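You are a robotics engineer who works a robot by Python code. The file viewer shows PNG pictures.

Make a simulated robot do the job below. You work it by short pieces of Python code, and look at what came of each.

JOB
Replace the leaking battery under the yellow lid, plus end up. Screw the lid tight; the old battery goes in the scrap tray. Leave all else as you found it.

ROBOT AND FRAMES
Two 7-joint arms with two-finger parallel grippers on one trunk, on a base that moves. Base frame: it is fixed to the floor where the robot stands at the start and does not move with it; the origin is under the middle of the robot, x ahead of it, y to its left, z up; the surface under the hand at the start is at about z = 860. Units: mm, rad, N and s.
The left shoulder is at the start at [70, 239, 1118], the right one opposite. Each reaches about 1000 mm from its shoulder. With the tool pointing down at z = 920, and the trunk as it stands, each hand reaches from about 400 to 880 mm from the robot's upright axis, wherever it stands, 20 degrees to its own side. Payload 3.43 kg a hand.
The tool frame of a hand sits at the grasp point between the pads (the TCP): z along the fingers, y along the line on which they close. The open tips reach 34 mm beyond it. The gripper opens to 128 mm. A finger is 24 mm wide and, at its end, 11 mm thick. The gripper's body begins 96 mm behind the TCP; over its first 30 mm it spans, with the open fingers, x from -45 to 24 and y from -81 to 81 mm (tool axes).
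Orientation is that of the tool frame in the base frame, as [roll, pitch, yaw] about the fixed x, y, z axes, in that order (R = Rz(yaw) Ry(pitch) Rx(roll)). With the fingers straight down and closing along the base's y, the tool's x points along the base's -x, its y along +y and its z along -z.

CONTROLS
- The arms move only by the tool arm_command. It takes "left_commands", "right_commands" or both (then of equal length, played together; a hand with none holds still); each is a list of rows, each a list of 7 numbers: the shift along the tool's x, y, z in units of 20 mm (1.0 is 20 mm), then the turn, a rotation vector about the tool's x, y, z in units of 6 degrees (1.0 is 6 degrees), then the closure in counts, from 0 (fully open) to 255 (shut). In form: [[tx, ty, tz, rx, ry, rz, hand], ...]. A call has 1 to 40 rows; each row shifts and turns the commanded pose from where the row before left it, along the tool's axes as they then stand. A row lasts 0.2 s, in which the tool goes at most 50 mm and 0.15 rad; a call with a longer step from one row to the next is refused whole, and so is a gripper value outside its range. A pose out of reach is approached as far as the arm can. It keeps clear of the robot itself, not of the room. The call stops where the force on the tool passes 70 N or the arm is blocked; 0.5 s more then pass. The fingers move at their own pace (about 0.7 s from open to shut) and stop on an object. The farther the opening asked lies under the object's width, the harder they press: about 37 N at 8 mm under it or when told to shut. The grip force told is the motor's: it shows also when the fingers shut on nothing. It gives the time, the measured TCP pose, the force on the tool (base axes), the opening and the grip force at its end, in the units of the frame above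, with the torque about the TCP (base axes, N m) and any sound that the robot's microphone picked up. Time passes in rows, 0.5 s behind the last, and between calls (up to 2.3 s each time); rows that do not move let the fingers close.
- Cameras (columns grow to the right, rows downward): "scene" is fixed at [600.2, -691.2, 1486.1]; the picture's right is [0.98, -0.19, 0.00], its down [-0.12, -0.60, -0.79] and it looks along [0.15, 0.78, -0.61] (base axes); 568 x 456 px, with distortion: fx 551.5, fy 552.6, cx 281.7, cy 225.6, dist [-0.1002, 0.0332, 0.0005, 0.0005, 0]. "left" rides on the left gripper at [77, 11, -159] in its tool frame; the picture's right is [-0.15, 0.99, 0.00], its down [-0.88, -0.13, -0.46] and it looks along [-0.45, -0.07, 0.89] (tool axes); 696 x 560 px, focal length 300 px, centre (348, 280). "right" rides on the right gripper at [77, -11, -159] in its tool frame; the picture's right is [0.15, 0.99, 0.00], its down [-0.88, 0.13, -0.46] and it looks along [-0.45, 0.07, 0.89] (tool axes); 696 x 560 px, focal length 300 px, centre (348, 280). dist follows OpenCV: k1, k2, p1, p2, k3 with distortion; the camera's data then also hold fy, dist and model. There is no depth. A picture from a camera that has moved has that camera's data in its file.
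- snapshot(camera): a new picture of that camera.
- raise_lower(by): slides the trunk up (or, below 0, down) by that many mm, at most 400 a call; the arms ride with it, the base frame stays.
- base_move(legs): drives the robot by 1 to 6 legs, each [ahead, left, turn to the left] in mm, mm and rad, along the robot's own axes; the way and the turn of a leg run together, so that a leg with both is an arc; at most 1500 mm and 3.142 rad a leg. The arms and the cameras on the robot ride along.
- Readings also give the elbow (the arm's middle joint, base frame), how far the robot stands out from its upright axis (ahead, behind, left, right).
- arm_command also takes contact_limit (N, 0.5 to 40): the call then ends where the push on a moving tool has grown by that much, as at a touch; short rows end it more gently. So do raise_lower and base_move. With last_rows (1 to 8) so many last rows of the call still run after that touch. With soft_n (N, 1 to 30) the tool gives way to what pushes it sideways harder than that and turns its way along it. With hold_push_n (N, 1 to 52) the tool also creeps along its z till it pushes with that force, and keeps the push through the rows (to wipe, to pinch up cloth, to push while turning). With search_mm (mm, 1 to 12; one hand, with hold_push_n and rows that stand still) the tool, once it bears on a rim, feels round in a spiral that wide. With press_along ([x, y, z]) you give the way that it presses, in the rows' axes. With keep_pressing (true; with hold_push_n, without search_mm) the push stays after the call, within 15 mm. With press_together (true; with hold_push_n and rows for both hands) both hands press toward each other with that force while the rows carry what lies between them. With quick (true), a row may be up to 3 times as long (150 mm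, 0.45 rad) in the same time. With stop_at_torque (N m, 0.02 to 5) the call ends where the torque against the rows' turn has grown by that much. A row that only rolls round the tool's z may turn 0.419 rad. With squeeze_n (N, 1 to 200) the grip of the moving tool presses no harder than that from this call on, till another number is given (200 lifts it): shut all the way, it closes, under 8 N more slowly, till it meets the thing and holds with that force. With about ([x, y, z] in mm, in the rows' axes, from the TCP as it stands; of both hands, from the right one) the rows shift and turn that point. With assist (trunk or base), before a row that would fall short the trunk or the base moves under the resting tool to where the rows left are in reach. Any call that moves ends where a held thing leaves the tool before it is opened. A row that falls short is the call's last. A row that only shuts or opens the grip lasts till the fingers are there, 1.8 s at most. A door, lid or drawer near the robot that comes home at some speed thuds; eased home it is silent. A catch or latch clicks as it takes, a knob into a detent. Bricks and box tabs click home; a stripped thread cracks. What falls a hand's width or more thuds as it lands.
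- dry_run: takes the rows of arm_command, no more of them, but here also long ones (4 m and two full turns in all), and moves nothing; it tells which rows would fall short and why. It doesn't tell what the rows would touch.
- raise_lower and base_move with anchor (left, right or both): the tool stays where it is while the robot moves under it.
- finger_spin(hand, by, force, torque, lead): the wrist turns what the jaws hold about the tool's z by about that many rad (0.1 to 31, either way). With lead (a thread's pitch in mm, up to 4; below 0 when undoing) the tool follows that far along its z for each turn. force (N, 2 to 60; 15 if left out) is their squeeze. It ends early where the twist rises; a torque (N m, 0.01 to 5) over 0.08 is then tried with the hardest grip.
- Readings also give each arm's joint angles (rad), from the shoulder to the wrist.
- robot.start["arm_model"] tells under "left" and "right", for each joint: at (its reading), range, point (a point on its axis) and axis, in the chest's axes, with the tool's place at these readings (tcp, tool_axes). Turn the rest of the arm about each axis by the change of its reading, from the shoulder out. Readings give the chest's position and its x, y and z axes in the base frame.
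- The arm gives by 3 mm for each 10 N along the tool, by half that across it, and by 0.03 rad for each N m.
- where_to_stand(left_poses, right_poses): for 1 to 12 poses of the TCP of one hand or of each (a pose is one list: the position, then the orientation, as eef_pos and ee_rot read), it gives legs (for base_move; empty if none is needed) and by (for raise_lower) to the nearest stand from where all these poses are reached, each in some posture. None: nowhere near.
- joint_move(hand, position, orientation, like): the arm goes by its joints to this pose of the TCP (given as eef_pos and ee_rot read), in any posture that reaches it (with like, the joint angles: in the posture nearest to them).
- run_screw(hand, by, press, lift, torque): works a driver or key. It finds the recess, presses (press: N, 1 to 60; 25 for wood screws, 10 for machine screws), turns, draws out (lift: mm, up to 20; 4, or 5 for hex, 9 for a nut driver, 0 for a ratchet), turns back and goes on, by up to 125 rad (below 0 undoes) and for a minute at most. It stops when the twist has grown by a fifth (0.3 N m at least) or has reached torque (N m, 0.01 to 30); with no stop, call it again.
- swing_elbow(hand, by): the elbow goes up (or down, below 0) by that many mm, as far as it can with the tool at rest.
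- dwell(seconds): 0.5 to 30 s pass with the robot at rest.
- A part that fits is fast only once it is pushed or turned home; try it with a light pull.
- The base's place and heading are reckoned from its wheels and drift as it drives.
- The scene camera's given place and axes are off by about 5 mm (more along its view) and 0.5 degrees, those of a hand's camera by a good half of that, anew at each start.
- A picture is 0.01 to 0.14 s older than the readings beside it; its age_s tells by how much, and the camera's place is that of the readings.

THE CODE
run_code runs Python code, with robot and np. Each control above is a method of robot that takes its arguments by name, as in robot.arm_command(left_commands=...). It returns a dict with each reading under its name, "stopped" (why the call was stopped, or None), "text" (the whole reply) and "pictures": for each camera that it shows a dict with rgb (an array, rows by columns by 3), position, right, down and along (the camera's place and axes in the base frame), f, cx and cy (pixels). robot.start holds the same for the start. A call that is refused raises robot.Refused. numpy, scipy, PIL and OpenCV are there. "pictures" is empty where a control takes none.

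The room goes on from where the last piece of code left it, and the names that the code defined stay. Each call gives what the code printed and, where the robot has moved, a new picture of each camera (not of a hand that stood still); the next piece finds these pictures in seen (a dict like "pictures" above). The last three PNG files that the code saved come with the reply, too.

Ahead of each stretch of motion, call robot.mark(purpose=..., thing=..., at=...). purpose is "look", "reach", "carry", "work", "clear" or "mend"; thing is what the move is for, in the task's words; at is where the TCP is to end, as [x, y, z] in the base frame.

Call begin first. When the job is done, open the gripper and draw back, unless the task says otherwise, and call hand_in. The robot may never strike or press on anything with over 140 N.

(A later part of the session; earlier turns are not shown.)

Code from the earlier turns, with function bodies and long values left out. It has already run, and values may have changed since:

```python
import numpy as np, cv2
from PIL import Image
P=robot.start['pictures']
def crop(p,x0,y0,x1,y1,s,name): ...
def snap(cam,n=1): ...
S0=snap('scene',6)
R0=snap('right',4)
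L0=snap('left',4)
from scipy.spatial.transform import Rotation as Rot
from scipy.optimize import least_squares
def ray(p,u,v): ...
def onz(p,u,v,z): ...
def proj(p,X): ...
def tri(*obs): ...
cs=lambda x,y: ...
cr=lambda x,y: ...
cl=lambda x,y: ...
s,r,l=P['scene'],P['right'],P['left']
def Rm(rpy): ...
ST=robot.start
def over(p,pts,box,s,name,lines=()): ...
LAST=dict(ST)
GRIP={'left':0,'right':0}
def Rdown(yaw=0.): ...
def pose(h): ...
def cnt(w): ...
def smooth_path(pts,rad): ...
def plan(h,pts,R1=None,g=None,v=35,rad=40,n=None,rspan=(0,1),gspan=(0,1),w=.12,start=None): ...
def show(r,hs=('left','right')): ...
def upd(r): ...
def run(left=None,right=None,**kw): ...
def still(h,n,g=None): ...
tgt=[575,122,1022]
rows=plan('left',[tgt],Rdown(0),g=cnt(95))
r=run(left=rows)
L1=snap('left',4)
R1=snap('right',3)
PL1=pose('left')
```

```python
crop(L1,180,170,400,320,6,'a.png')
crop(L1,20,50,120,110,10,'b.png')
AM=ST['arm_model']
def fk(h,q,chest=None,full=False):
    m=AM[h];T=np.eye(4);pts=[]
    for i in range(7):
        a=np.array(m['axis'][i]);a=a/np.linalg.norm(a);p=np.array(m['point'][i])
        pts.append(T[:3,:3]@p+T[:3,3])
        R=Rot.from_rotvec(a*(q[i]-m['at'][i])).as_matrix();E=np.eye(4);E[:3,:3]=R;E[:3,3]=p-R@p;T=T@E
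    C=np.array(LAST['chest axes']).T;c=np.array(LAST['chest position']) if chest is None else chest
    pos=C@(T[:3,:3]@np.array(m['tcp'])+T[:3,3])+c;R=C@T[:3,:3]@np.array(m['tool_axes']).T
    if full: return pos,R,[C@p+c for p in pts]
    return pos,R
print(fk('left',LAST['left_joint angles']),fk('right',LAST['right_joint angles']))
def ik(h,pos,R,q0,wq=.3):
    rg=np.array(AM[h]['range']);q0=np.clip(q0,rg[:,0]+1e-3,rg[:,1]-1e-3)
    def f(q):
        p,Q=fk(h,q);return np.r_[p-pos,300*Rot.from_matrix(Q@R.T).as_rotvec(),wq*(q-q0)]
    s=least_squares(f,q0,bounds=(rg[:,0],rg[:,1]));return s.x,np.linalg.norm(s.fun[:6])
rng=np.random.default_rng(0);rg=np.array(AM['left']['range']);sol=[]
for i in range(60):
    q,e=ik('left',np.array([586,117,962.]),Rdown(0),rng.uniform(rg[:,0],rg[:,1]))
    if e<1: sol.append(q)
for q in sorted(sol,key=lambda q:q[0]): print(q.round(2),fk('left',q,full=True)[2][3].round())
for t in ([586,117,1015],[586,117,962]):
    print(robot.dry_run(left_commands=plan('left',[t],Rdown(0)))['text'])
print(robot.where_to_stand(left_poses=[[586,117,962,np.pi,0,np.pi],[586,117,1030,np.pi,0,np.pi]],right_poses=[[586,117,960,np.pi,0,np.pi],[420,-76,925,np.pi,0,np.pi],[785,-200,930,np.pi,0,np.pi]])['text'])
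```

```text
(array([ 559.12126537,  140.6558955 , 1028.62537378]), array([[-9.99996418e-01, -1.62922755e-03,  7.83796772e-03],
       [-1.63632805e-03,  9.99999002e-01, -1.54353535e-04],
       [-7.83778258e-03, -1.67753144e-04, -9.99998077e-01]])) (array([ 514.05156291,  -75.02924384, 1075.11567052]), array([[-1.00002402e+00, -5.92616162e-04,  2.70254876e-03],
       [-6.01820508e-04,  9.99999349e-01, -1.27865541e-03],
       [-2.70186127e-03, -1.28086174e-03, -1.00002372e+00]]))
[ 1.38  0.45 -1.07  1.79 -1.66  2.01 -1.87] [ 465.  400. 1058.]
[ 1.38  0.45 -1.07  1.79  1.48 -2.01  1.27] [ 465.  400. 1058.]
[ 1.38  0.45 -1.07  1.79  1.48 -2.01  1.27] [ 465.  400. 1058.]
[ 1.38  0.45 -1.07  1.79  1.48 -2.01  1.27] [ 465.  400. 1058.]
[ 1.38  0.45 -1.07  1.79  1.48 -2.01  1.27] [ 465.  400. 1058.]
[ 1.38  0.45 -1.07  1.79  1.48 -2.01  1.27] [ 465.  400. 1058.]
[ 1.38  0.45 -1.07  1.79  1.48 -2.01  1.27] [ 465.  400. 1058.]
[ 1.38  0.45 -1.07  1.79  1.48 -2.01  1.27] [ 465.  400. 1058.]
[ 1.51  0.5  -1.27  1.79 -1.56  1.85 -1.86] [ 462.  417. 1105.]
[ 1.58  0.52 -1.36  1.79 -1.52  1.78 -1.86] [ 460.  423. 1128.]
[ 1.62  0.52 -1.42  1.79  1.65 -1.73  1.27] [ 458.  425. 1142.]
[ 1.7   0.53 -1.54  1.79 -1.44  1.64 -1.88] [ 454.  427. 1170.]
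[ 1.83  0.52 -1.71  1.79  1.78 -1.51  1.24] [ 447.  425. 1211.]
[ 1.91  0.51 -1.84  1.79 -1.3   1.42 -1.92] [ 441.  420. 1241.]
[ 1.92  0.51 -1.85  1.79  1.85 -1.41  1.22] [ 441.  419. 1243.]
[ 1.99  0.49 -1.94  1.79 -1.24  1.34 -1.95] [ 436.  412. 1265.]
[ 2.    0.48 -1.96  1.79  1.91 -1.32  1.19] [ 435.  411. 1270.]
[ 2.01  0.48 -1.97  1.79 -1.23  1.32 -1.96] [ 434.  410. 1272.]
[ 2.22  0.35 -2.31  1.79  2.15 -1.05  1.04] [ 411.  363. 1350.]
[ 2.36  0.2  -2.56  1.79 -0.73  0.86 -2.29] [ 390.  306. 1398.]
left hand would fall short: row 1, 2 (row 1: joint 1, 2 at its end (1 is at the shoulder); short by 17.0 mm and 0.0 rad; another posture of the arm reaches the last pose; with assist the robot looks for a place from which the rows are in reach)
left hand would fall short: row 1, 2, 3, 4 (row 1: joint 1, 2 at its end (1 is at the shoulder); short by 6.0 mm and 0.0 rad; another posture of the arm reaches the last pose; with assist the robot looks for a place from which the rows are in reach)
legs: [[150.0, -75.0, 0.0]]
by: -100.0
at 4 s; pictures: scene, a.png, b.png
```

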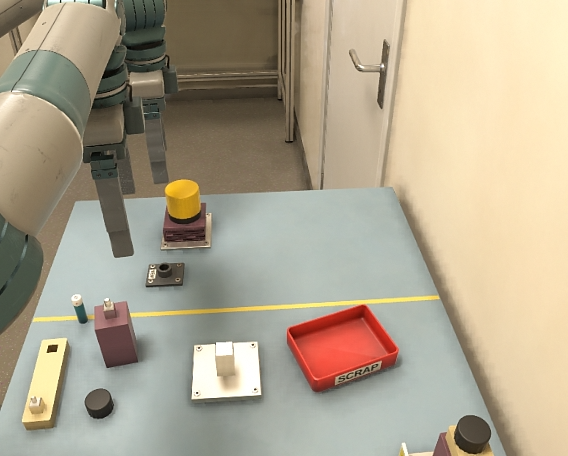

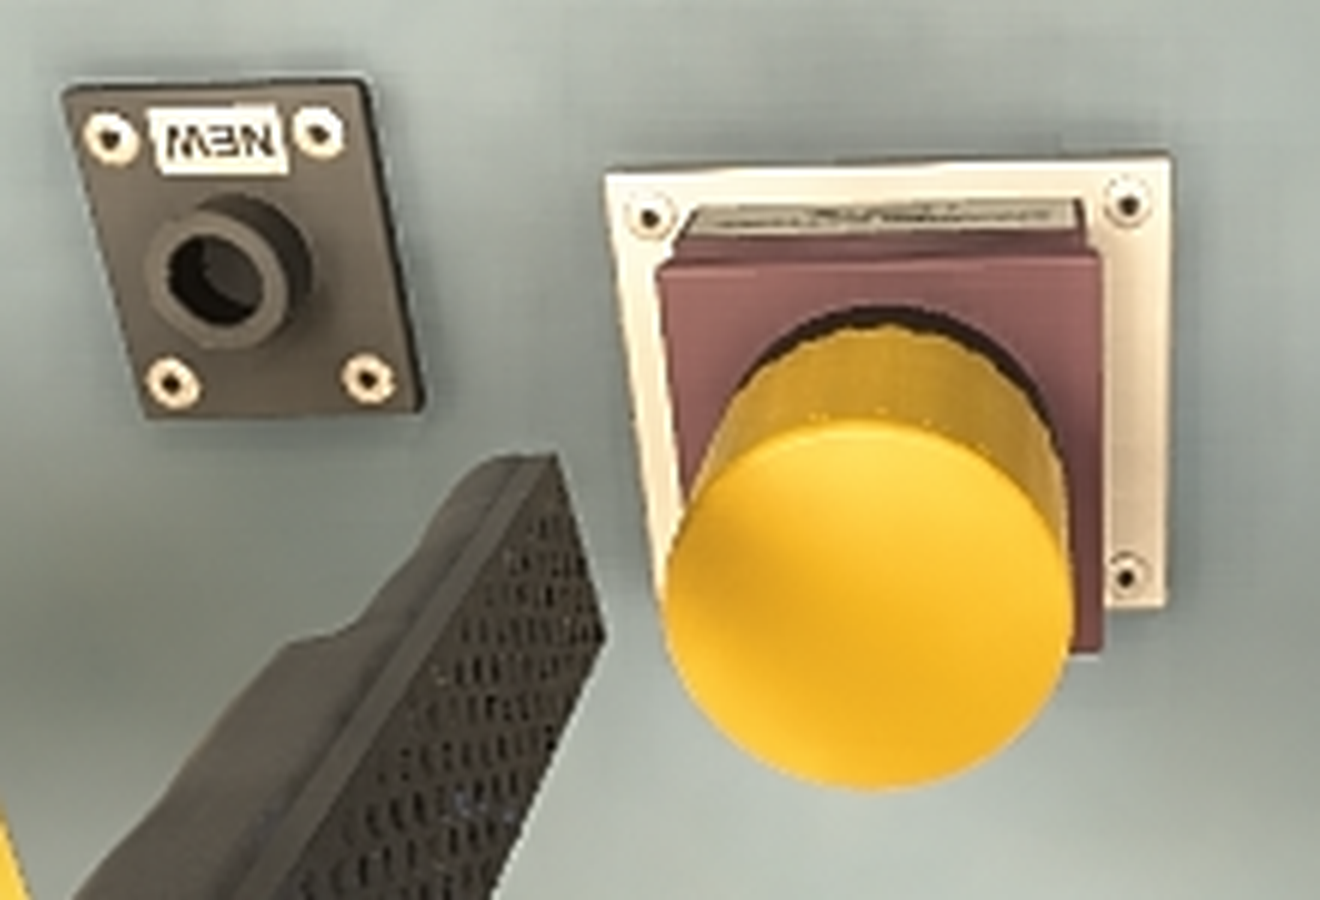

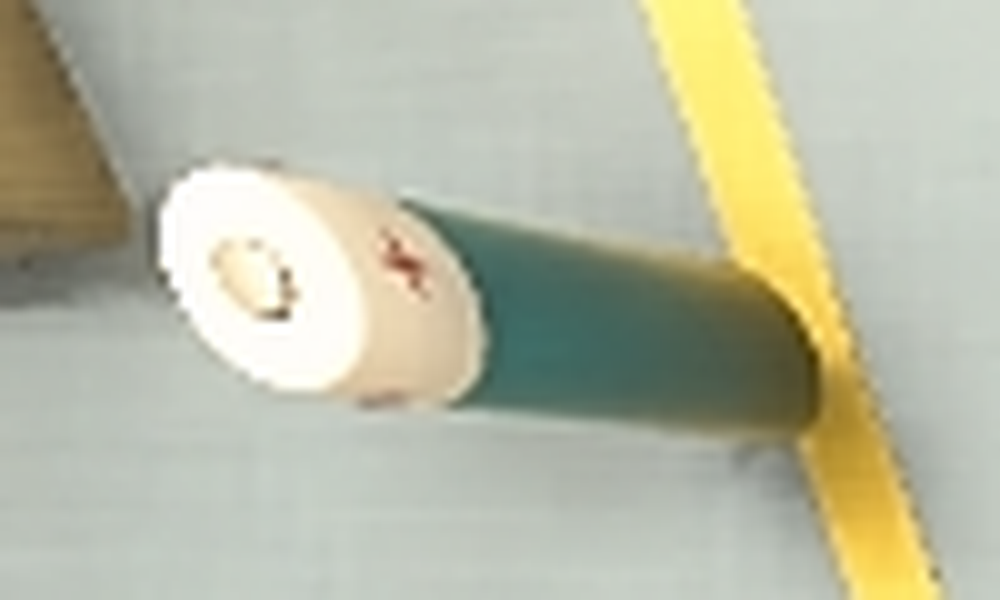

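```python
for nm,p in (('well',[586,117,960]),('batt',[420,-76,925]),('tray',[785,-200,930])):
    print(nm,robot.where_to_stand(right_poses=[p+[np.pi,0,np.pi]])['text'].replace('\n',' '))
print(robot.where_to_stand(left_poses=[[586,117,962,np.pi,0,np.pi]])['text'])
for sh in ([0,-60],[0,-80],[0,-100],[20,-80]):
    d=np.array(sh+[0.]);print('shift',sh)
    q=np.array(LAST['left_joint angles'])
    for p in ([586,117,1030],[586,117,962],[540,330,1040]):
        q,e=ik('left',np.array(p)-d,Rdown(0),q+[.2,-.1,0,0,0,0,0]);print('  L',p,q.round(2),round(e,1))
    q=np.array(LAST['right_joint angles'])
    for p in ([586,117,1030],[586,117,955],[785,-200,1000],[785,-200,925],[420,-76,1000],[420,-76,925]):
        q,e=ik('right',np.array(p)-d,Rdown(0),q);print('  R',p,q.round(2),round(e,1),fk('right',q,full=True)[2][3].round())
# dry runs of the right arm as if the base stood 80 mm to the right
for pts in ([[785,-120,1020],[785,-120,925]],[[420,4,1020],[420,4,925]]):
    print(robot.dry_run(right_commands=plan('right',pts,Rdown(0)))['text'])
for uv in [(0,144),(276,137)]: print('table edge',onz(L0,*uv,862))
for uv in [(185,108),(265,100),(310,25)]: print('base',onz(L0,*uv,250),onz(L0,*uv,150))
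```

```text
well legs: [[0.0, 0.0, 0.262]] by: 0.0
batt legs: [] by: 0.0
tray legs: [[150.0, 0.0, 0.0]] by: 0.0
legs: []
by: 0.0
shift [0, -60]
  L [586, 117, 1030] [-1.12  2.52  1.33  1.77  1.93 -1.53  1.1 ] 0.0
  L [586, 117, 962] [-1.15  2.53  1.19  1.83  1.87 -1.37  1.12] 0.0
  L [540, 330, 1040] [-0.92  2.1   1.12  1.85  1.91 -1.61  0.74] 0.0
  R [586, 117, 1030] [ 1.86 -0.16 -1.59  1.15 -1.28  1.63 -1.82] 0.0 [ 472. -140. 1237.]
  R [586, 117, 955] [ 1.77 -0.15 -1.65  1.22 -1.35  1.54 -1.78] 0.0 [ 483. -145. 1196.]
  R [785, -200, 1000] [ 1.77  0.21 -1.68  0.81 -1.38  1.66 -2.55] 0.0 [ 489. -300. 1199.]
  R [785, -200, 925] [ 1.68  0.24 -1.7   0.88 -1.42  1.56 -2.52] 0.0 [ 493. -311. 1160.]
  R [420, -76, 1000] [ 1.97  0.33 -1.65  2.14 -1.22  1.42 -1.37] 0.0 [ 456. -350. 1276.]
  R [420, -76, 925] [ 1.86  0.32 -1.75  2.19 -1.39  1.35 -1.31] 0.0 [ 474. -343. 1230.]
shift [0, -80]
  L [586, 117, 1030] [-1.12  2.48  1.32  1.78  1.92 -1.54  1.07] 0.0
  L [586, 117, 962] [-1.15  2.48  1.19  1.83  1.86 -1.38  1.09] 0.0
  L [540, 330, 1040] [-0.92  2.07  1.12  1.83  1.89 -1.63  0.7 ] 0.0
  R [586, 117, 1030] [ 1.86 -0.21 -1.59  1.08 -1.28  1.64 -1.84] 0.0 [ 466. -118. 1235.]
  R [586, 117, 955] [ 1.76 -0.2  -1.65  1.15 -1.35  1.54 -1.8 ] 0.0 [ 478. -123. 1194.]
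  R [785, -200, 1000] [ 1.77  0.18 -1.68  0.78 -1.38  1.66 -2.54] 0.0 [ 491. -283. 1200.]
  R [785, -200, 925] [ 1.68  0.2  -1.71  0.85 -1.42  1.56 -2.5 ] 0.0 [ 496. -295. 1160.]
  R [420, -76, 1000] [ 1.97  0.28 -1.65  2.11 -1.22  1.41 -1.36] 0.0 [ 460. -329. 1278.]
  R [420, -76, 925] [ 1.86  0.27 -1.74  2.15 -1.39  1.34 -1.3 ] 0.0 [ 478. -322. 1232.]
shift [0, -100]
  L [586, 117, 1030] [-1.12  2.44  1.32  1.78  1.92 -1.55  1.04] 0.0
  L [586, 117, 962] [-1.15  2.44  1.19  1.84  1.85 -1.4   1.05] 0.0
  L [540, 330, 1040] [-0.92  2.04  1.12  1.81  1.88 -1.65  0.65] 0.0
  R [586, 117, 1030] [ 1.86 -0.27 -1.59  1.   -1.28  1.64 -1.86] 0.0 [ 459.  -95. 1233.]
  R [586, 117, 955] [ 1.76 -0.25 -1.65  1.08 -1.34  1.54 -1.82] 0.0 [ 471. -101. 1192.]
  R [785, -200, 1000] [ 1.77  0.14 -1.68  0.75 -1.37  1.66 -2.53] 0.0 [ 493. -266. 1200.]
  R [785, -200, 925] [ 1.68  0.16 -1.71  0.82 -1.41  1.56 -2.49] 0.0 [ 498. -278. 1160.]
  R [420, -76, 1000] [ 1.97  0.24 -1.64  2.07 -1.22  1.41 -1.35] 0.0 [ 464. -309. 1279.]
  R [420, -76, 925] [ 1.86  0.22 -1.74  2.12 -1.38  1.34 -1.29] 0.0 [ 481. -301. 1234.]
shift [20, -80]
  L [586, 117, 1030] [-1.1   2.46  1.32  1.85  1.93 -1.53  1.11] 0.0
  L [586, 117, 962] [-1.15  2.46  1.21  1.9   1.85 -1.39  1.14] 0.0
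  L [540, 330, 1040] [-0.91  2.03  1.15  1.89  1.89 -1.65  0.73] 0.0
  R [586, 117, 1030] [ 1.87 -0.2  -1.58  1.17 -1.28  1.62 -1.77] 0.0 [ 468. -125. 1239.]
  R [586, 117, 955] [ 1.77 -0.18 -1.65  1.23 -1.35  1.53 -1.74] 0.0 [ 479. -130. 1198.]
  R [785, -200, 1000] [ 1.78  0.24 -1.68  0.93 -1.37  1.65 -2.45] 0.0 [ 487. -310. 1203.]
  R [785, -200, 925] [ 1.69  0.26 -1.7   0.99 -1.42  1.55 -2.42] 0.0 [ 492. -319. 1163.]
  R [420, -76, 1000] [ 1.98  0.28 -1.63  2.16 -1.21  1.4  -1.3 ] 0.0 [ 459. -326. 1282.]
  R [420, -76, 925] [ 1.87  0.25 -1.74  2.21 -1.39  1.33 -1.24] 0.0 [ 478. -317. 1235.]
every row is in reach
every row is in reach
table edge [340.44985787 -33.56560377 862.        ]
table edge [377.17344347 262.41602673 862.        ]
base [ 265.83815832 -106.28909357  250.        ] [ 254.13469357 -152.56852722  150.        ]
base [279.86153591 120.65701662 250.        ] [269.6109698   97.89044146 150.        ]
base [138.67503297 276.97722019 250.        ] [113.79677282 270.40627325 150.        ]
at 4 s; pictures: scene
```

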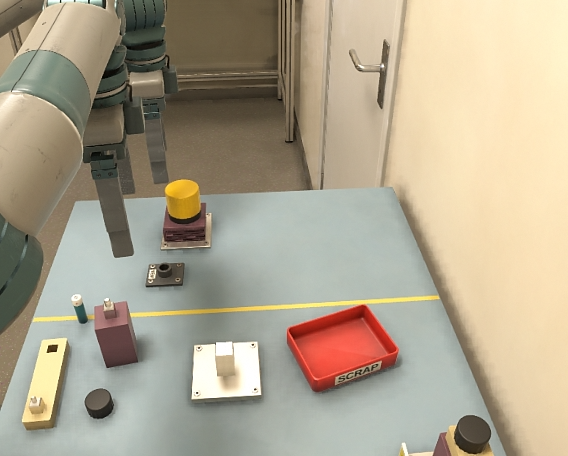

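```python
for sh in (70,90):
    n=20
    l=plan('left',[[540,340+sh,1040]],Rdown(0),n=8)+still('left',12)
    r_=plan('right',[[586,117+sh,1050],[586,117+sh,955]],Rdown(0),n=20)
    print(sh,robot.dry_run(left_commands=l,right_commands=r_)['text'])
def dark(p,u,v,r=2.2):
    g=p['rgb'].astype(float).mean(2)
    for it in range(4):
        x0,y0=int(round(u)),int(round(v));Y,X=np.mgrid[y0-4:y0+5,x0-4:x0+5];G=g[Y,X]
        m=np.hypot(X-u,Y-v)<=r;w=np.clip(np.percentile(G[m],65)-G,0,None)*m
        u,v=(w*X).sum()/w.sum(),(w*Y).sum()/w.sum()
    return u,v
c1=lambda x,y:(180+x/6-.5,170+y/6-.5)
OBS=[]
def add(name,cam,p,uv,ref=True):
    if ref: uv=dark(p,*uv,r=2.0 if cam!='scene' else 1.6)
    OBS.append((name,cam,p,np.array(uv)))
for nm,a,b,c,d in [('n1',(552,606),(265,543),(414,442),(110,138)),('n2',(564,530),(375,573),(523,440),(318,133)),('n3',(695,525),(325,698),(568,550),(368,379)),('n4',(688,598),(221,672),(464,553),(172,383)),
  ('p1',(626,425),(514,661),(701,478),(650,216)),('p2',None,(750,721),None,(1128,204)),('p3',(840,272),None,(988,640),(1126,577))]:
    if a:add(nm,'scene',S0,cs(*a))
    if b:add(nm,'right',R0,cr(*b))
    if c:add(nm,'left',L0,cl(*c))
    if d:add(nm,'left',L1,c1(*d))
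add('bt','scene',S0,(60+293/18-.5,280+318/18-.5),False);add('bt','right',R0,cr(131,122),False);add('bt','left',L1,(20+262/10-.5,50+278/10-.5),False)
q=dict(L0);q['rgb']=(255*(L0['rgb']/255.)**.6).astype(np.uint8);crop(q,90,330,600,430,3,'a.png')
q=dict(R0);q['rgb']=(255*(R0['rgb']/255.)**.6).astype(np.uint8);crop(q,90,330,600,430,3,'b.png')
def mosaic(items,name,s=10,gam=.7):
    ims=[]
    for p,(u,v),r in items:
        im=Image.fromarray((255*(p['rgb']/255.)**gam).astype(np.uint8)).crop((u-r[0],v-r[1],u+r[0],v+r[1])).resize((2*r[0]*s,2*r[1]*s),Image.BICUBIC);ims.append(np.array(im))
    Image.fromarray(np.hstack(ims)).save(name)
mosaic([(L0,(252,265),(12,25)),(L0,(445,240),(12,25)),(L1,(275,262),(12,25)),(L1,(420,242),(12,25)),(R0,(246,242),(12,25)),(R0,(436,267),(12,25))],'c.png')
```

```text
70 every row is in reach
90 every row is in reach
at 4 s; pictures: scene, a.png, b.png, c.png
```

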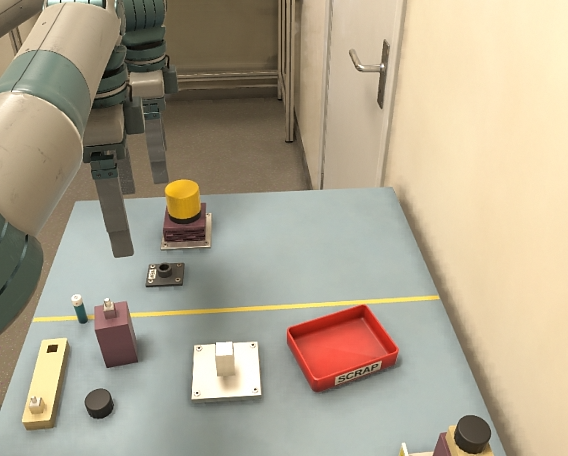

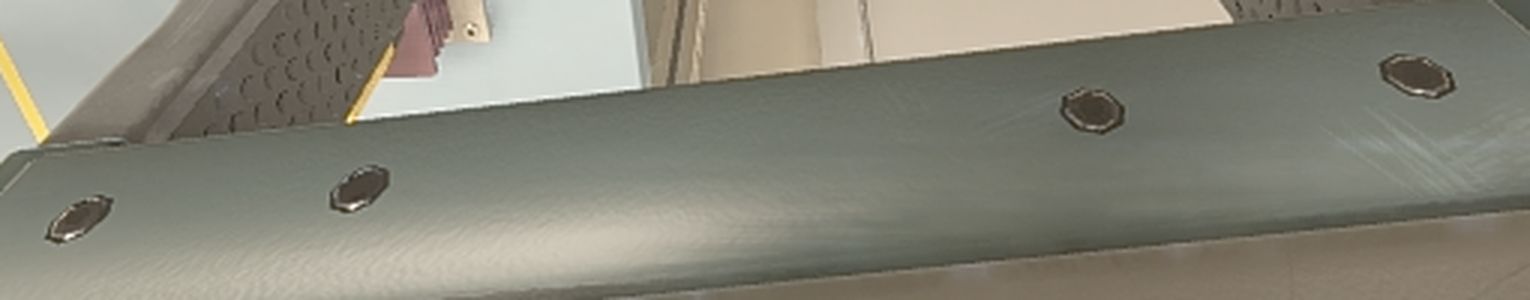

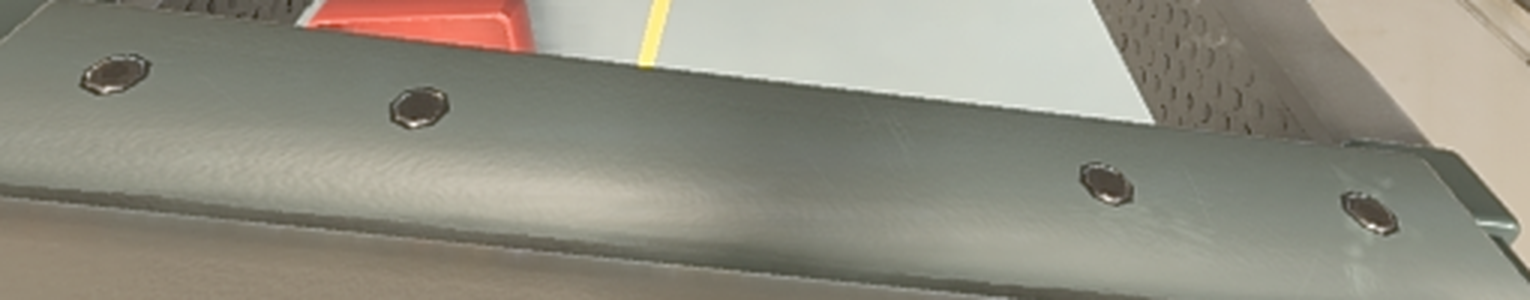

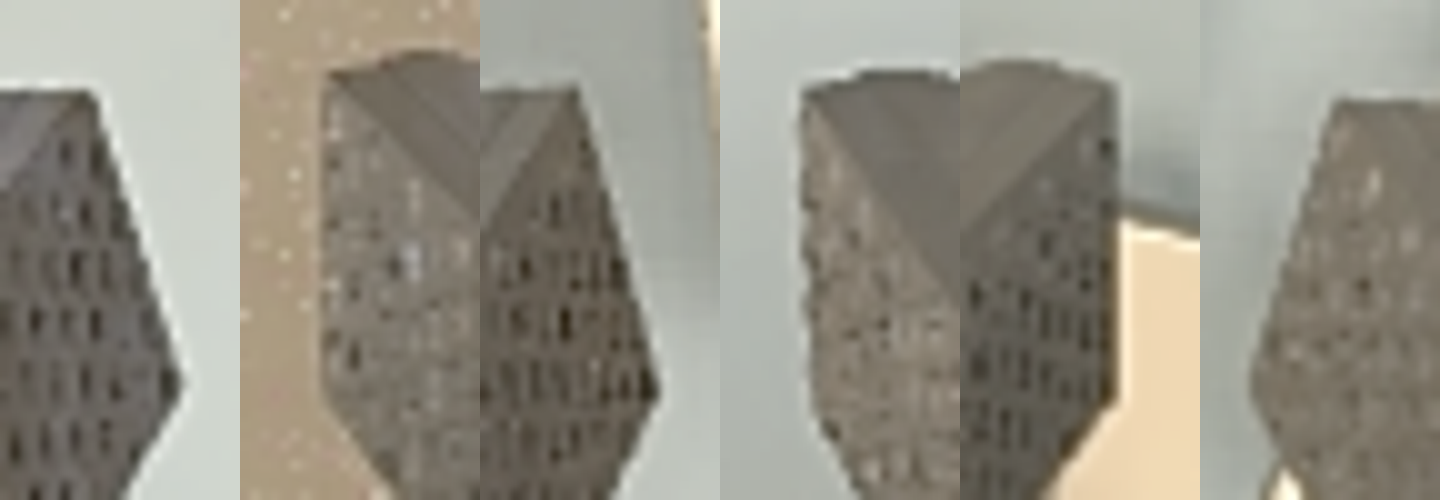

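```python
def camtool(p,T,R): return dict(position=R.T@(p['position']-T),right=R.T@p['right'],down=R.T@p['down'],along=R.T@p['along'],f=p['f'],cx=p['cx'],cy=p['cy'])
CT={h:camtool(P[h],np.array(ST[h+'_eef_pos']),Rm(ST[h+'_ee_rot'])) for h in('left','right')}
print(camtool(L1,*PL1)); print(CT['left'])
def corr(p,c):
    B=np.array([p['right'],p['down'],p['along']]).T;U,_,V=np.linalg.svd(B);B=U@V
    B2=B@Rot.from_rotvec(c[3:]).as_matrix();q=dict(p)
    q['position']=np.array(p['position'])+B@c[:3];q['right'],q['down'],q['along']=B2.T;return q
def mz(i,c,x,y): return (c[0]-12+(x-240*i)/10-.5,c[1]-25+y/10-.5)
TIP=[('left',1,-64,mz(0,(252,265),93,90)),('left',-1,-64,mz(0,(252,265),186,384)),('left',1,64,mz(1,(445,240),323,72)),('left',-1,64,mz(1,(445,240),322,400)),
('left',1,-47.5,mz(2,(275,262),578,86)),('left',-1,-47.5,mz(2,(275,262),664,390)),('left',1,47.5,mz(3,(420,242),799,90)),('left',-1,47.5,mz(3,(420,242),809,414)),
('right',1,-63.85,mz(4,(246,242),1118,82)),('right',-1,-63.85,mz(4,(246,242),1118,400)),('right',1,63.85,mz(5,(436,267),1336,98)),('right',-1,63.85,mz(5,(436,267),1246,388))]
cb=lambda x,y:(90+x/3-.5,330+y/3-.5)
SCR=[('left',-2,cb(79,219)),('left',-1,cb(359.5,188.5)),('left',1,cb(1093,110)),('left',2,cb(1417,75.5)),('right',-2,cb(115,74)),('right',-1,cb(419,107.5)),('right',1,cb(1106.5,184)),('right',2,cb(1369.5,213.5))]
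def BA(verbose=True):
    names=sorted({o[0] for o in OBS});X0=[]
    for n in names:
        ob=[(o[2],*o[3]) for o in OBS if o[0]==n];X0.append(tri(*ob)[0] if len(ob)>1 else onz(*ob[0],866))
    x0=np.r_[np.zeros(18),[11.5,33,0,16,-90,38,68],np.zeros(2),np.zeros(3),np.ravel(X0)]
    ix={'scene':0,'left':6,'right':12}
    def f(x):
        C={k:x[i:i+6] for k,i in ix.items()};w,zt,dy,sx,sz,y1,y2=x[18:25];pp=x[25:27];D=x[27:30];X=dict(zip(names,x[30:].reshape(-1,3)));res=[]
        for n,c,p,uv in OBS:
            Y=X[n]
            if c=='scene' or p.get('old'): Y=Rot.from_euler('z',D[2]).apply(Y-[560,60,0])+[560+D[0],60+D[1],0]
            res+=list((proj(corr(p,C[c]),Y)[0]+pp-uv)/.35)
        for h,a,y,uv in TIP: res+=list((proj(corr(CT[h],C[h]),[a*w,y+np.sign(y)*dy,zt])[0]+pp-uv)/.35)
        for h,k,uv in SCR: res+=list((proj(corr(CT[h],C[h]),[sx,np.sign(k)*(y1 if abs(k)==1 else y2),sz])[0]+pp-uv)/.35)
        for k,sg in(('scene',1),('left',.5),('right',.5)): res+=list(C[k][:3]/(4*sg))+list(C[k][3:]/(.007*sg))
        res+=[(w-11.5)/1,(zt-34)/1.,dy/.7,*((pp+.25)/.3),D[0]/DS,D[1]/DS,D[2]/DS*500]
        zs=[X[n][2] for n in names if n[0]=='n'];res+=list((np.array(zs)-np.mean(zs))/.2)
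        zs=[X[n][2] for n in names if n[0]=='p'];res+=list((np.array(zs)-np.mean(zs))/.2)
        return np.array(res)
    s=least_squares(f,x0,x_scale='jac');x=s.x
    global CC,PP,XW,DD,GG
    CC={k:x[i:i+6] for k,i in ix.items()};PP=x[25:27];DD=x[27:30];GG=x[18:25];XW=dict(zip(names,x[30:].reshape(-1,3)))
    if verbose:
        print('rms',np.sqrt(np.mean(s.fun**2)),'max',np.abs(s.fun).max(),np.abs(s.fun).argmax()//2)
        for k in CC:print(k,CC[k][:3].round(2),np.degrees(CC[k][3:]).round(2))
        print(GG.round(2),PP.round(2),DD.round(4));print({k:v.round(1).tolist() for k,v in XW.items()})
def fix(p,c):
    q=corr(p,CC[c]);q['cx']=p['cx']+PP[0];q['cy']=p['cy']+PP[1]
    if c=='scene' or p.get('old'):
        Ri=Rot.from_euler('z',-DD[2])
        q['position']=Ri.apply(q['position']-[560+DD[0],60+DD[1],0])+[560,60,0]
        for k in('right','down','along'):q[k]=Ri.apply(q[k])
    return q
DS=1e-3;BA()
print('plate centre',(XW['p1']+XW['p3'])/2)
def circ(c,r,z,n=72):
    t=np.linspace(0,2*np.pi,n);return np.c_[c[0]+r*np.cos(t),c[1]+r*np.sin(t),np.full(n,z)]
c=(XW['p1']+XW['p3'])/2
for p,k,box,s_,nm in((L1,'left',(270,185,390,315),8,'a.png'),(S0,'scene',(150,170,225,260),11,'b.png')):
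    q=fix(p,k);over(q,[],box,s_,nm,[proj(q,circ(c,28,z)) for z in(958,914,904)])
```

```text
{'position': array([  77.43918771,    8.89247446, -159.48186764]), 'right': array([-1.46081857e-01,  9.89214214e-01, -3.98968349e-04]), 'down': array([-0.88086997, -0.13024513, -0.45491615]), 'along': array([-0.45012573, -0.06605173,  0.89052309]), 'f': 299.5, 'cx': 348.0, 'cy': 280.0}
{'position': array([  77.60674262,   10.94562744, -157.52890763]), 'right': array([-1.45213662e-01,  9.89388095e-01, -5.65139622e-04]), 'down': array([-0.88087624, -0.12955901, -0.45536563]), 'along': array([-0.45054034, -0.06562479,  0.89037313]), 'f': 299.5, 'cx': 348.0, 'cy': 280.0}
rms 0.7377061650629606 max 3.2703210855612497 26
scene [2.95 0.03 3.55] [-0.34  0.38 -0.06]
left [2.11 2.06 2.7 ] [ 0.   -0.01 -0.08]
right [ 0.79  1.53 -0.92] [ 0.1   0.03 -0.13]
[  11.48   34.03    0.37   21.06 -102.54   29.99   54.61] [-0.24 -0.01] [-0. -0. -0.]
{'bt': [422.0, -71.8, 908.0], 'n1': [526.4, -9.7, 866.0], 'n2': [530.8, 26.2, 865.9], 'n3': [574.6, 21.0, 865.9], 'n4': [570.3, -15.0, 865.9], 'p1': [553.4, 79.0, 865.3], 'p2': [562.9, 162.6, 865.3], 'p3': [635.0, 154.2, 865.3]}
plate centre [594.16948135 116.56920136 865.29919646]
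at 4 s; pictures: a.png, b.png
```

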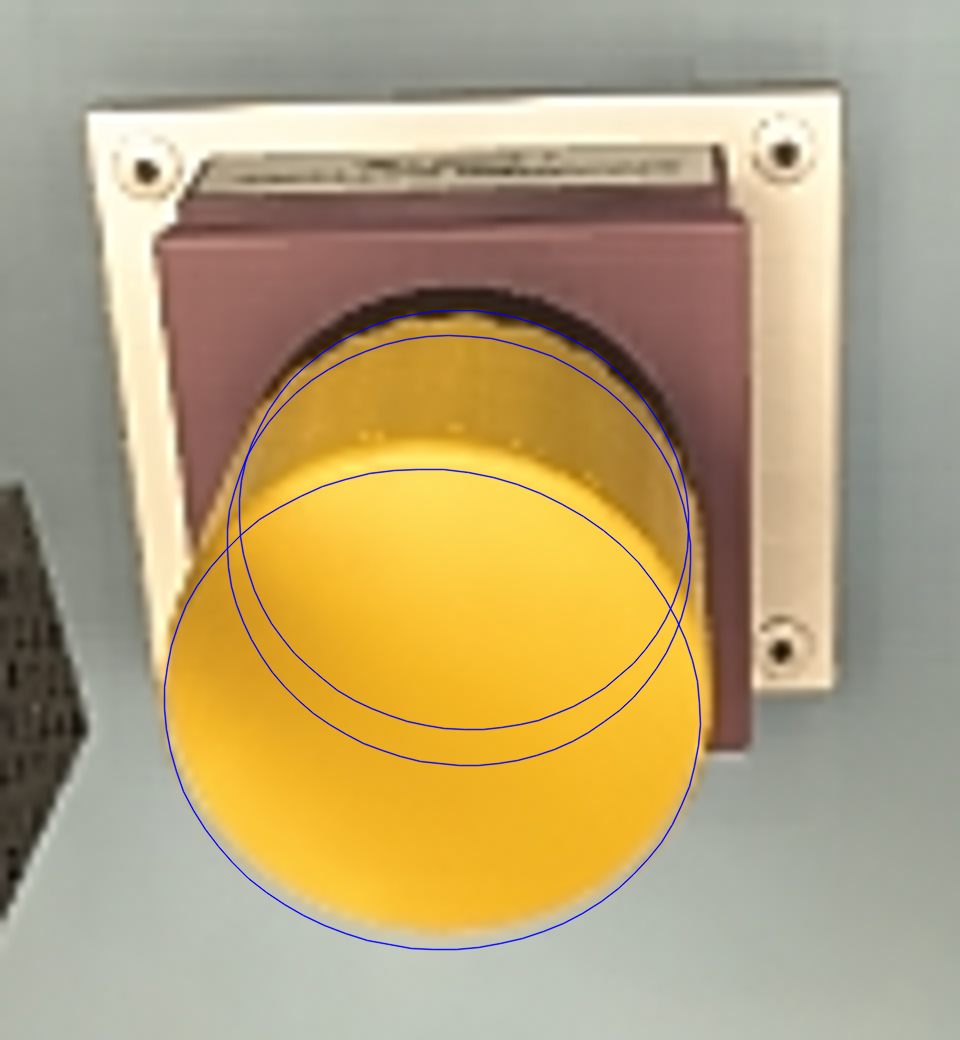

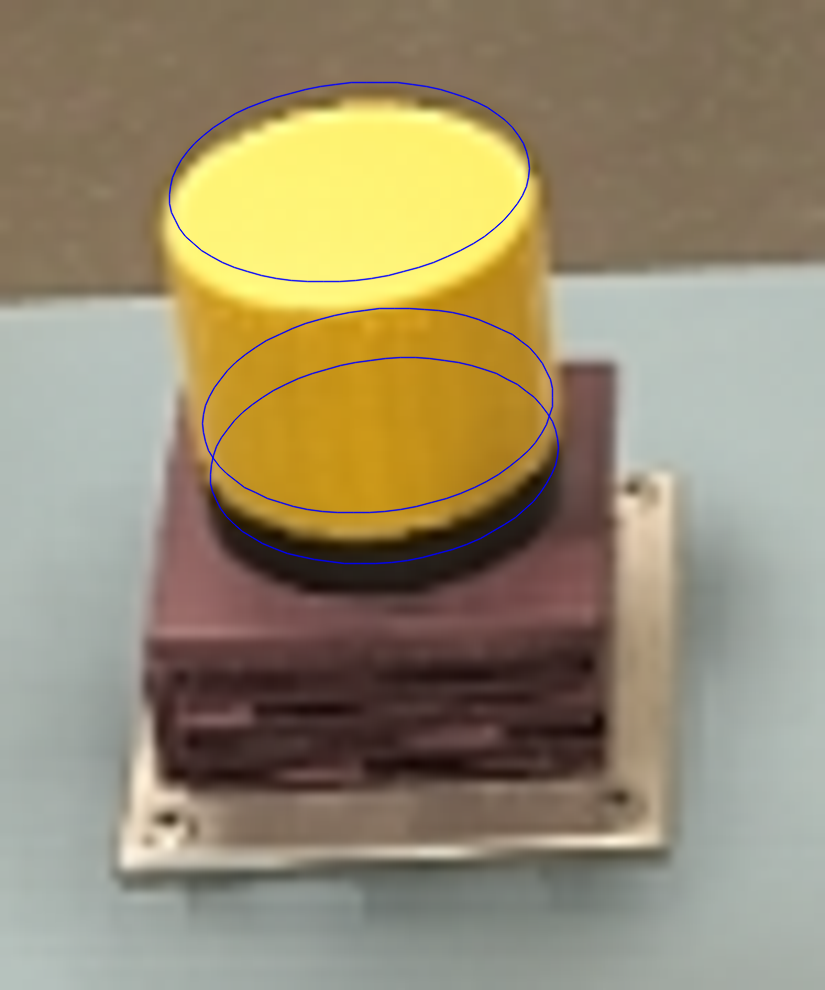

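```python
r=robot.snapshot(camera='left');print(r['text'][:600]);print({k:v for k,v in r['pictures']['left'].items() if k!='rgb'},L1['position'])
for p in (L0,R0,L1,R1): p['old']=True
robot.mark(purpose='reach',thing='yellow lid',at=[594,117,952])
r=upd(robot.base_move(legs=[[0,-80,0]],anchor='left'));print(r['text'])
L2=snap('left',4);R2=snap('right',4);S2=snap('scene',3)
print(camtool(L2,*pose('left')));print(camtool(R2,*pose('right')))
print(robot.dry_run(left_commands=plan('left',[[594,117,1010],[594,117,950]],Rdown(0)))['text'])
```

```text
taken
{'position': array([ 483.4,  151.3, 1184.1]), 'right': array([ 1.455e-01,  9.893e-01, -3.000e-04]), 'down': array([ 0.8782, -0.129 ,  0.4604]), 'along': array([ 0.4555, -0.0672, -0.8877]), 'f': 299.5, 'cx': 348.0, 'cy': 280.0, 'age_s': 0.036} [ 483.4  151.3 1184.1]
time: 5.9
left_eef_pos: [561.9, 142.5, 1026.0]
left_ee_rot: [-3.139, 0.006, -3.141]
left_wrist_force: [-0.7, -0.1, 0.6]
left_ft_torque: [-0.03, -0.01, -0.03]
left_gripper_width: 95.0
left_grip_force: 0.0
left_joint angles: [-1.126, 2.393, 1.361, 1.887, 1.899, -1.562, 1.103]
left_elbow: [373.1, 427.5, 1255.3]
right_eef_pos: [515.9, -153.0, 1072.3]
right_ee_rot: [-3.14, -0.002, 3.142]
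right_wrist_force: [-0.8, -0.5, 0.2]
right_ft_torque: [-0.02, 0.0, 0.02]
right_gripper_width: 127.7
right_grip_force: 0.0
right_joint angles: [1.941, 0.461, -1.513, 1.876, -1.189, 1.679, -1.695]
right_elbow: [439.8, -481.8, 1264.0]
trunk travel left (down, up): [-597.0, 343.0]
robot x, y, heading: [-1.3, -80.0, -0.002]
stands out: [613.0, 299.0, 585.0, 465.0]
chest position: [3.8, -77.8, 1117.1]
chest axes: [[1.0, -0.0002, -0.0042], [0.0002, 1.0, -0.001], [0.0042, 0.001, 1.0]]
{'position': array([  76.54653726,   10.53609208, -158.08996931]), 'right': array([-0.14688238,  0.9891126 , -0.00148312]), 'down': array([-0.88106715, -0.13139906, -0.45438267]), 'along': array([-0.44972442, -0.06536043,  0.89078681]), 'f': 299.5, 'cx': 348.0, 'cy': 280.0}
{'position': array([  77.02043201,  -10.02061546, -158.13051672]), 'right': array([0.14729063, 0.98906424, 0.00181935]), 'down': array([-0.88044554,  0.13191591, -0.45537247]), 'along': array([-0.45070782,  0.06543515,  0.89029728]), 'f': 299.5, 'cx': 348.0, 'cy': 280.0}
every row is in reach
at 6 s; pictures: scene, right
```

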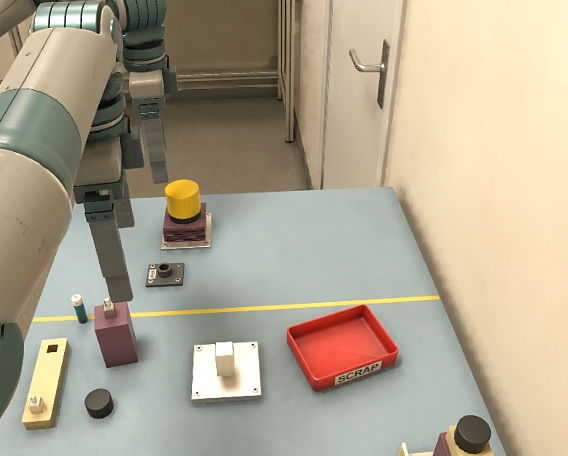

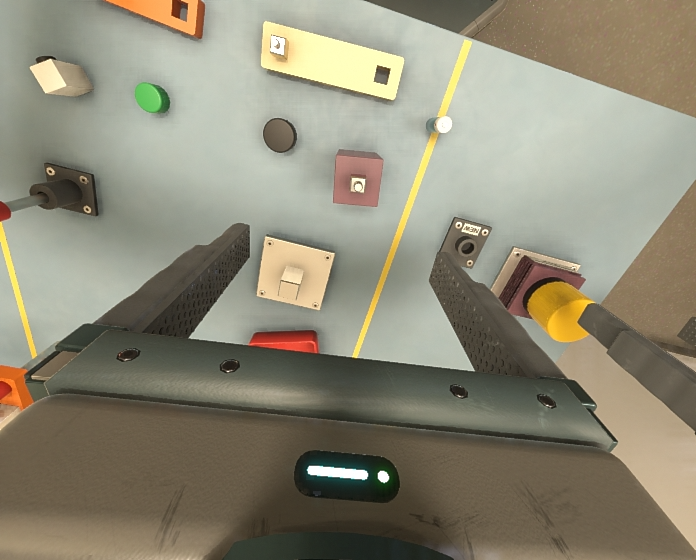

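```python
print(R0['position'],R1['position'],R2['position'],L1['position'],L2['position'])
az=np.arctan2(.146,.9893);el=np.arcsin(.4553)
for h,sg in(('left',1),('right',-1)):
    a=sg*az;rad_=np.array([np.cos(a),np.sin(a),0]);z=np.array([0,0,1.])
    CT[h].update(position=np.array([77.2,sg*10.9,-158.7]),right=np.array([-np.sin(a),np.cos(a),0]),down=-rad_*np.cos(el)-z*np.sin(el),along=-rad_*np.sin(el)+z*np.cos(el))
def campose(h,p):
    B=np.array([p['right'],p['down'],p['along']]).T;U,_,V=np.linalg.svd(B);B=U@V
    R=B@np.array([CT[h]['right'],CT[h]['down'],CT[h]['along']]);return p['position']-R@CT[h]['position'],R
def rpose(h): return np.array(LAST[h+'_eef_pos'],float),Rm(LAST[h+'_ee_rot'])
def pose(h): return campose(h,snap(h))
def autoadd(cam,p,names):
    q=fix(p,cam)
    for n in names:
        uv=proj(q,XW[n])[0];u2=dark(p,*uv,r=2.5);u2=dark(p,*u2,r=2.0);print(n,uv.round(1),np.round(np.array(u2)-uv,2));OBS.append((n,cam,p,np.array(u2)))
autoadd('left',L2,['n1','n2','n3','n4','p1','p2','p3'])
autoadd('right',R2,['n1','n2','n3','p1'])
DS=3;BA()
print('plate centre',(XW['p1']+XW['p3'])/2)
from scipy.ndimage import map_coordinates
def yellow(p):
    a=p['rgb'].astype(float);return (a[...,0]+a[...,1])/2-a[...,2]
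def edgepts(q,F,c,r,z,ang,span=4):
    out=[]
    for t in ang:
        X=np.array([c[0]+r*np.cos(t),c[1]+r*np.sin(t),z]);uv=proj(q,X)[0];tg=proj(q,X+[-np.sin(t)*.1,np.cos(t)*.1,0])[0]-uv;tg/=np.linalg.norm(tg);n=np.array([tg[1],-tg[0]])
        s=np.arange(-span,span+.01,.1);v=map_coordinates(F,[uv[1]+s*n[1],uv[0]+s*n[0]],order=1);g=np.abs(np.gradient(v));k=np.convolve(g,np.ones(9),'same').argmax();m=np.abs(s-s[k])<1.3
        out.append(uv+n*(g[m]*s[m]).sum()/g[m].sum())
    return np.array(out)
c=(XW['p1']+XW['p3'])/2;x=np.array([c[0],c[1],29.2,953,909.]);d2r=np.radians
for it in range(2):
    E=[]
    for p,k,top,bot in((L2,'left',(-95,70),(135,205)),(S2,'scene',(15,165),(215,325))):
        q=fix(p,k);F=yellow(p)
        E+=[(q,3,edgepts(q,F,x,x[2],x[3],d2r(np.linspace(*top,25)),3)),(q,4,edgepts(q,F,x,x[2],x[4],d2r(np.linspace(*bot,15)),3))]
    f=lambda x:np.array([np.linalg.norm(onz(q,*uv,x[i])[:2]-x[:2])-x[2] for q,i,U in E for uv in U])
    s_=least_squares(f,x,loss='soft_l1',f_scale=.4);x=s_.x;print(x.round(2),s_.fun.std())
LID=x.copy()
for p,k,box,s_,nm in((L2,'left',(270,185,390,315),7,'a.png'),(R2,'right',(480,235,610,355),7,'b.png')):
    q=fix(p,k);over(q,[],box,s_,nm,[proj(q,circ(x,x[2],z)) for z in x[3:]])
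print(pose('left'),rpose('left')[0])
```

```text
[ 439.1  -83.7 1230.5] [ 439.3  -84.2 1230.8] [ 439.2 -162.8 1230.6] [ 483.4  151.3 1184.1] [ 484.4  153.4 1183.6]
n1 [195.8 192.6] [1.51 0.72]
n2 [230.6 191.7] [1.44 0.72]
n3 [238.9 232.7] [1.26 0.52]
n4 [206.2 233.6] [1.6  0.65]
p1 [285.8 205.9] [1.21 0.58]
p2 [365.6 203.3] [1.41 1.03]
p3 [365.6 266. ] [1.25 0.64]
n1 [458.7 225.2] [-0.39 -0.15]
n2 [484.8 232.6] [-0.16 -0.39]
n3 [469.4 263.4] [-0.08 -0.56]
p1 [517.1 254.8] [ 0.21 -0.5 ]
rms 0.8216466302056331 max 2.175003042016702 15
scene [ 2.97 -0.63  4.49] [-0.31  0.29  0.02]
left [2.09 0.68 2.61] [-0.11 -0.   -0.03]
right [ 3.15 -0.83 -2.46] [-0.21 -0.14  0.  ]
[  11.54   33.84    0.58   21.63 -103.13   30.07   54.77] [-0.46 -0.19] [-7.366e-01 -8.236e-01 -1.000e-04]
{'bt': [422.1, -69.2, 908.6], 'n1': [526.5, -7.7, 866.6], 'n2': [530.8, 28.1, 866.5], 'n3': [574.5, 22.8, 866.5], 'n4': [570.3, -12.9, 866.5], 'p1': [553.3, 80.8, 866.4], 'p2': [563.2, 164.2, 866.4], 'p3': [634.8, 155.7, 866.3]}
plate centre [594.05256179 118.24811196 866.35195342]
[594.03 118.46  28.62 953.75 910.61] 0.3401182682682231
[594.02 118.42  28.62 953.74 910.57] 0.3313572082862839
(array([ 562.42676912,  142.32874979, 1025.31673898]), array([[-9.99986280e-01,  2.40798319e-04,  5.23284839e-03],
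       [ 2.35754709e-04,  9.99999507e-01, -9.64431773e-04],
       [-5.23307805e-03, -9.63184872e-04, -9.99985843e-01]])) [ 561.9  142.5 1026. ]
at 6 s; pictures: a.png, b.png
```

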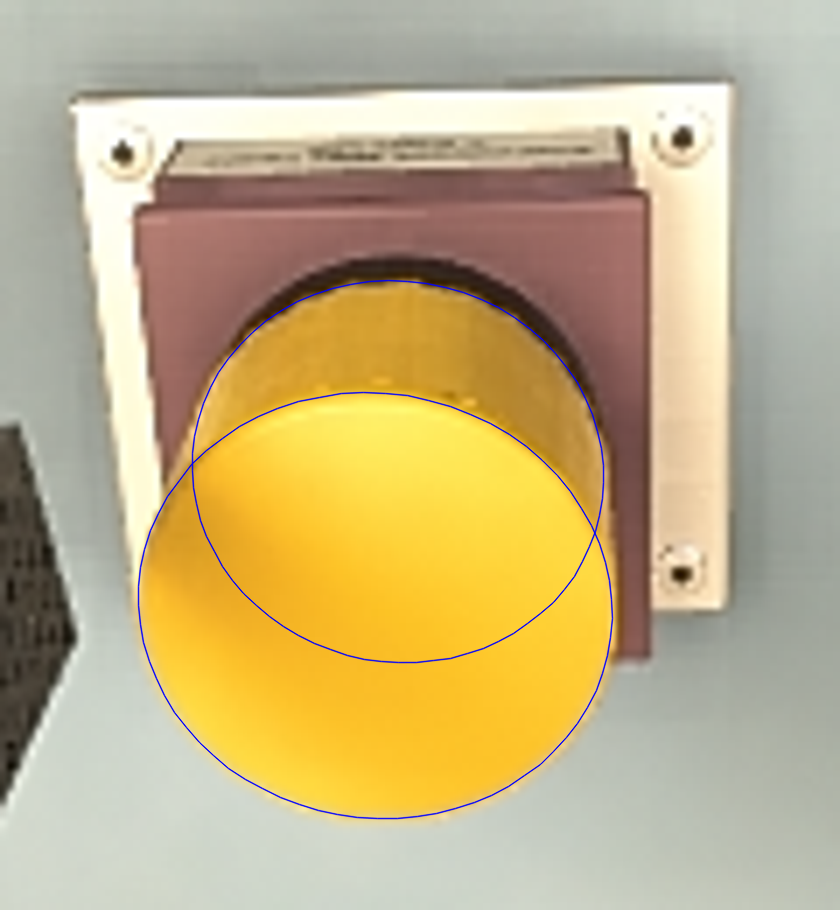

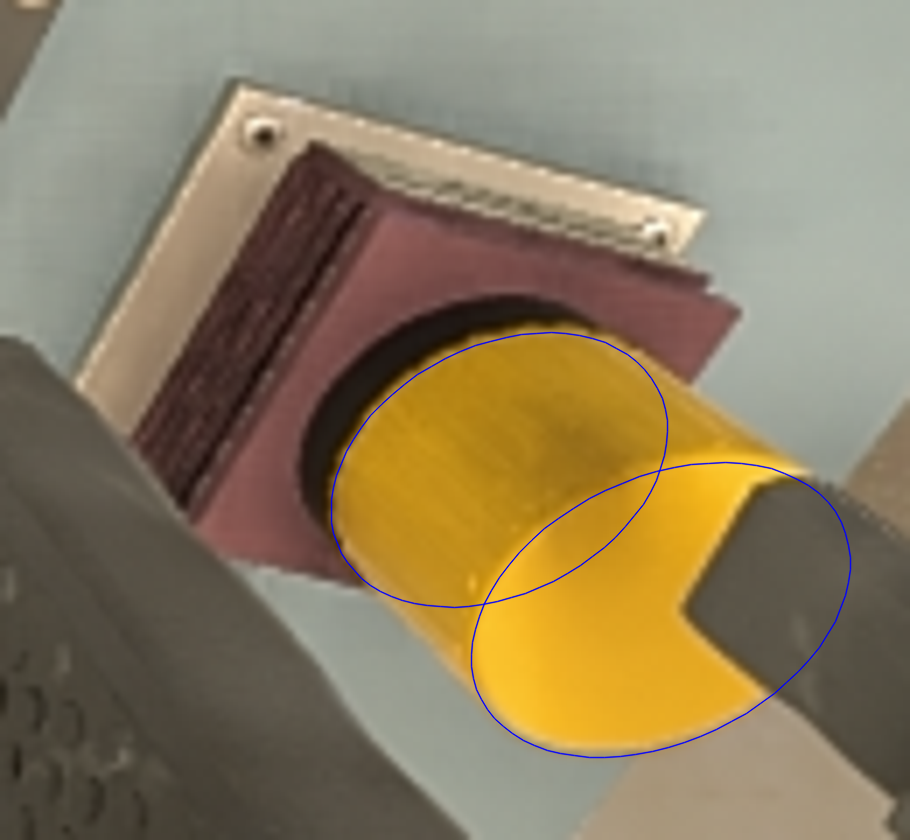

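```python
def safe(left=None,right=None):
    a={}
    if left is not None:a['left_commands']=left
    if right is not None:a['right_commands']=right
    t=robot.dry_run(**a)['text']
    assert 'every row is in reach' in t,t
rows=plan('left',[[594,118.4,1008],[594,118.4,953]],Rdown(-.45),g=cnt(76),v=25,rad=18,rspan=(0,.75),w=.14)
safe(left=rows)
robot.mark(purpose='reach',thing='yellow lid',at=[594,118.4,953])
r=run(left=rows)
L3=snap('left',4);T,R=campose('left',L3);print(T,R.round(4))
q=fix(L3,'left');over(q,[],(240,160,460,360),5,'a.png',[proj(q,circ(LID,LID[2],z)) for z in LID[3:]])
```

```text
t 7.8 stopped: None
  left eef_pos=[594.4, 117.3, 953.6] ee_rot=[-3.138, 0.003, 2.694] wrist_force=[-0.2, 0.8, -0.7] ft_torque=[-0.03, 0.03, 0.01] gripper_width=77.0 grip_force=0.1 joint angles=[-1.1, 2.51, 1.098, 1.824, 1.897, -1.309, 0.613]
   left joints allow a turn about the tool's z of : [3.491, -2.443]
[593.19288673 117.73181225 953.67470764] [[-0.9011  0.4336  0.0022]
 [ 0.4336  0.9011 -0.003 ]
 [-0.0033 -0.0017 -1.    ]]
at 8 s; pictures: scene, left, a.png
```

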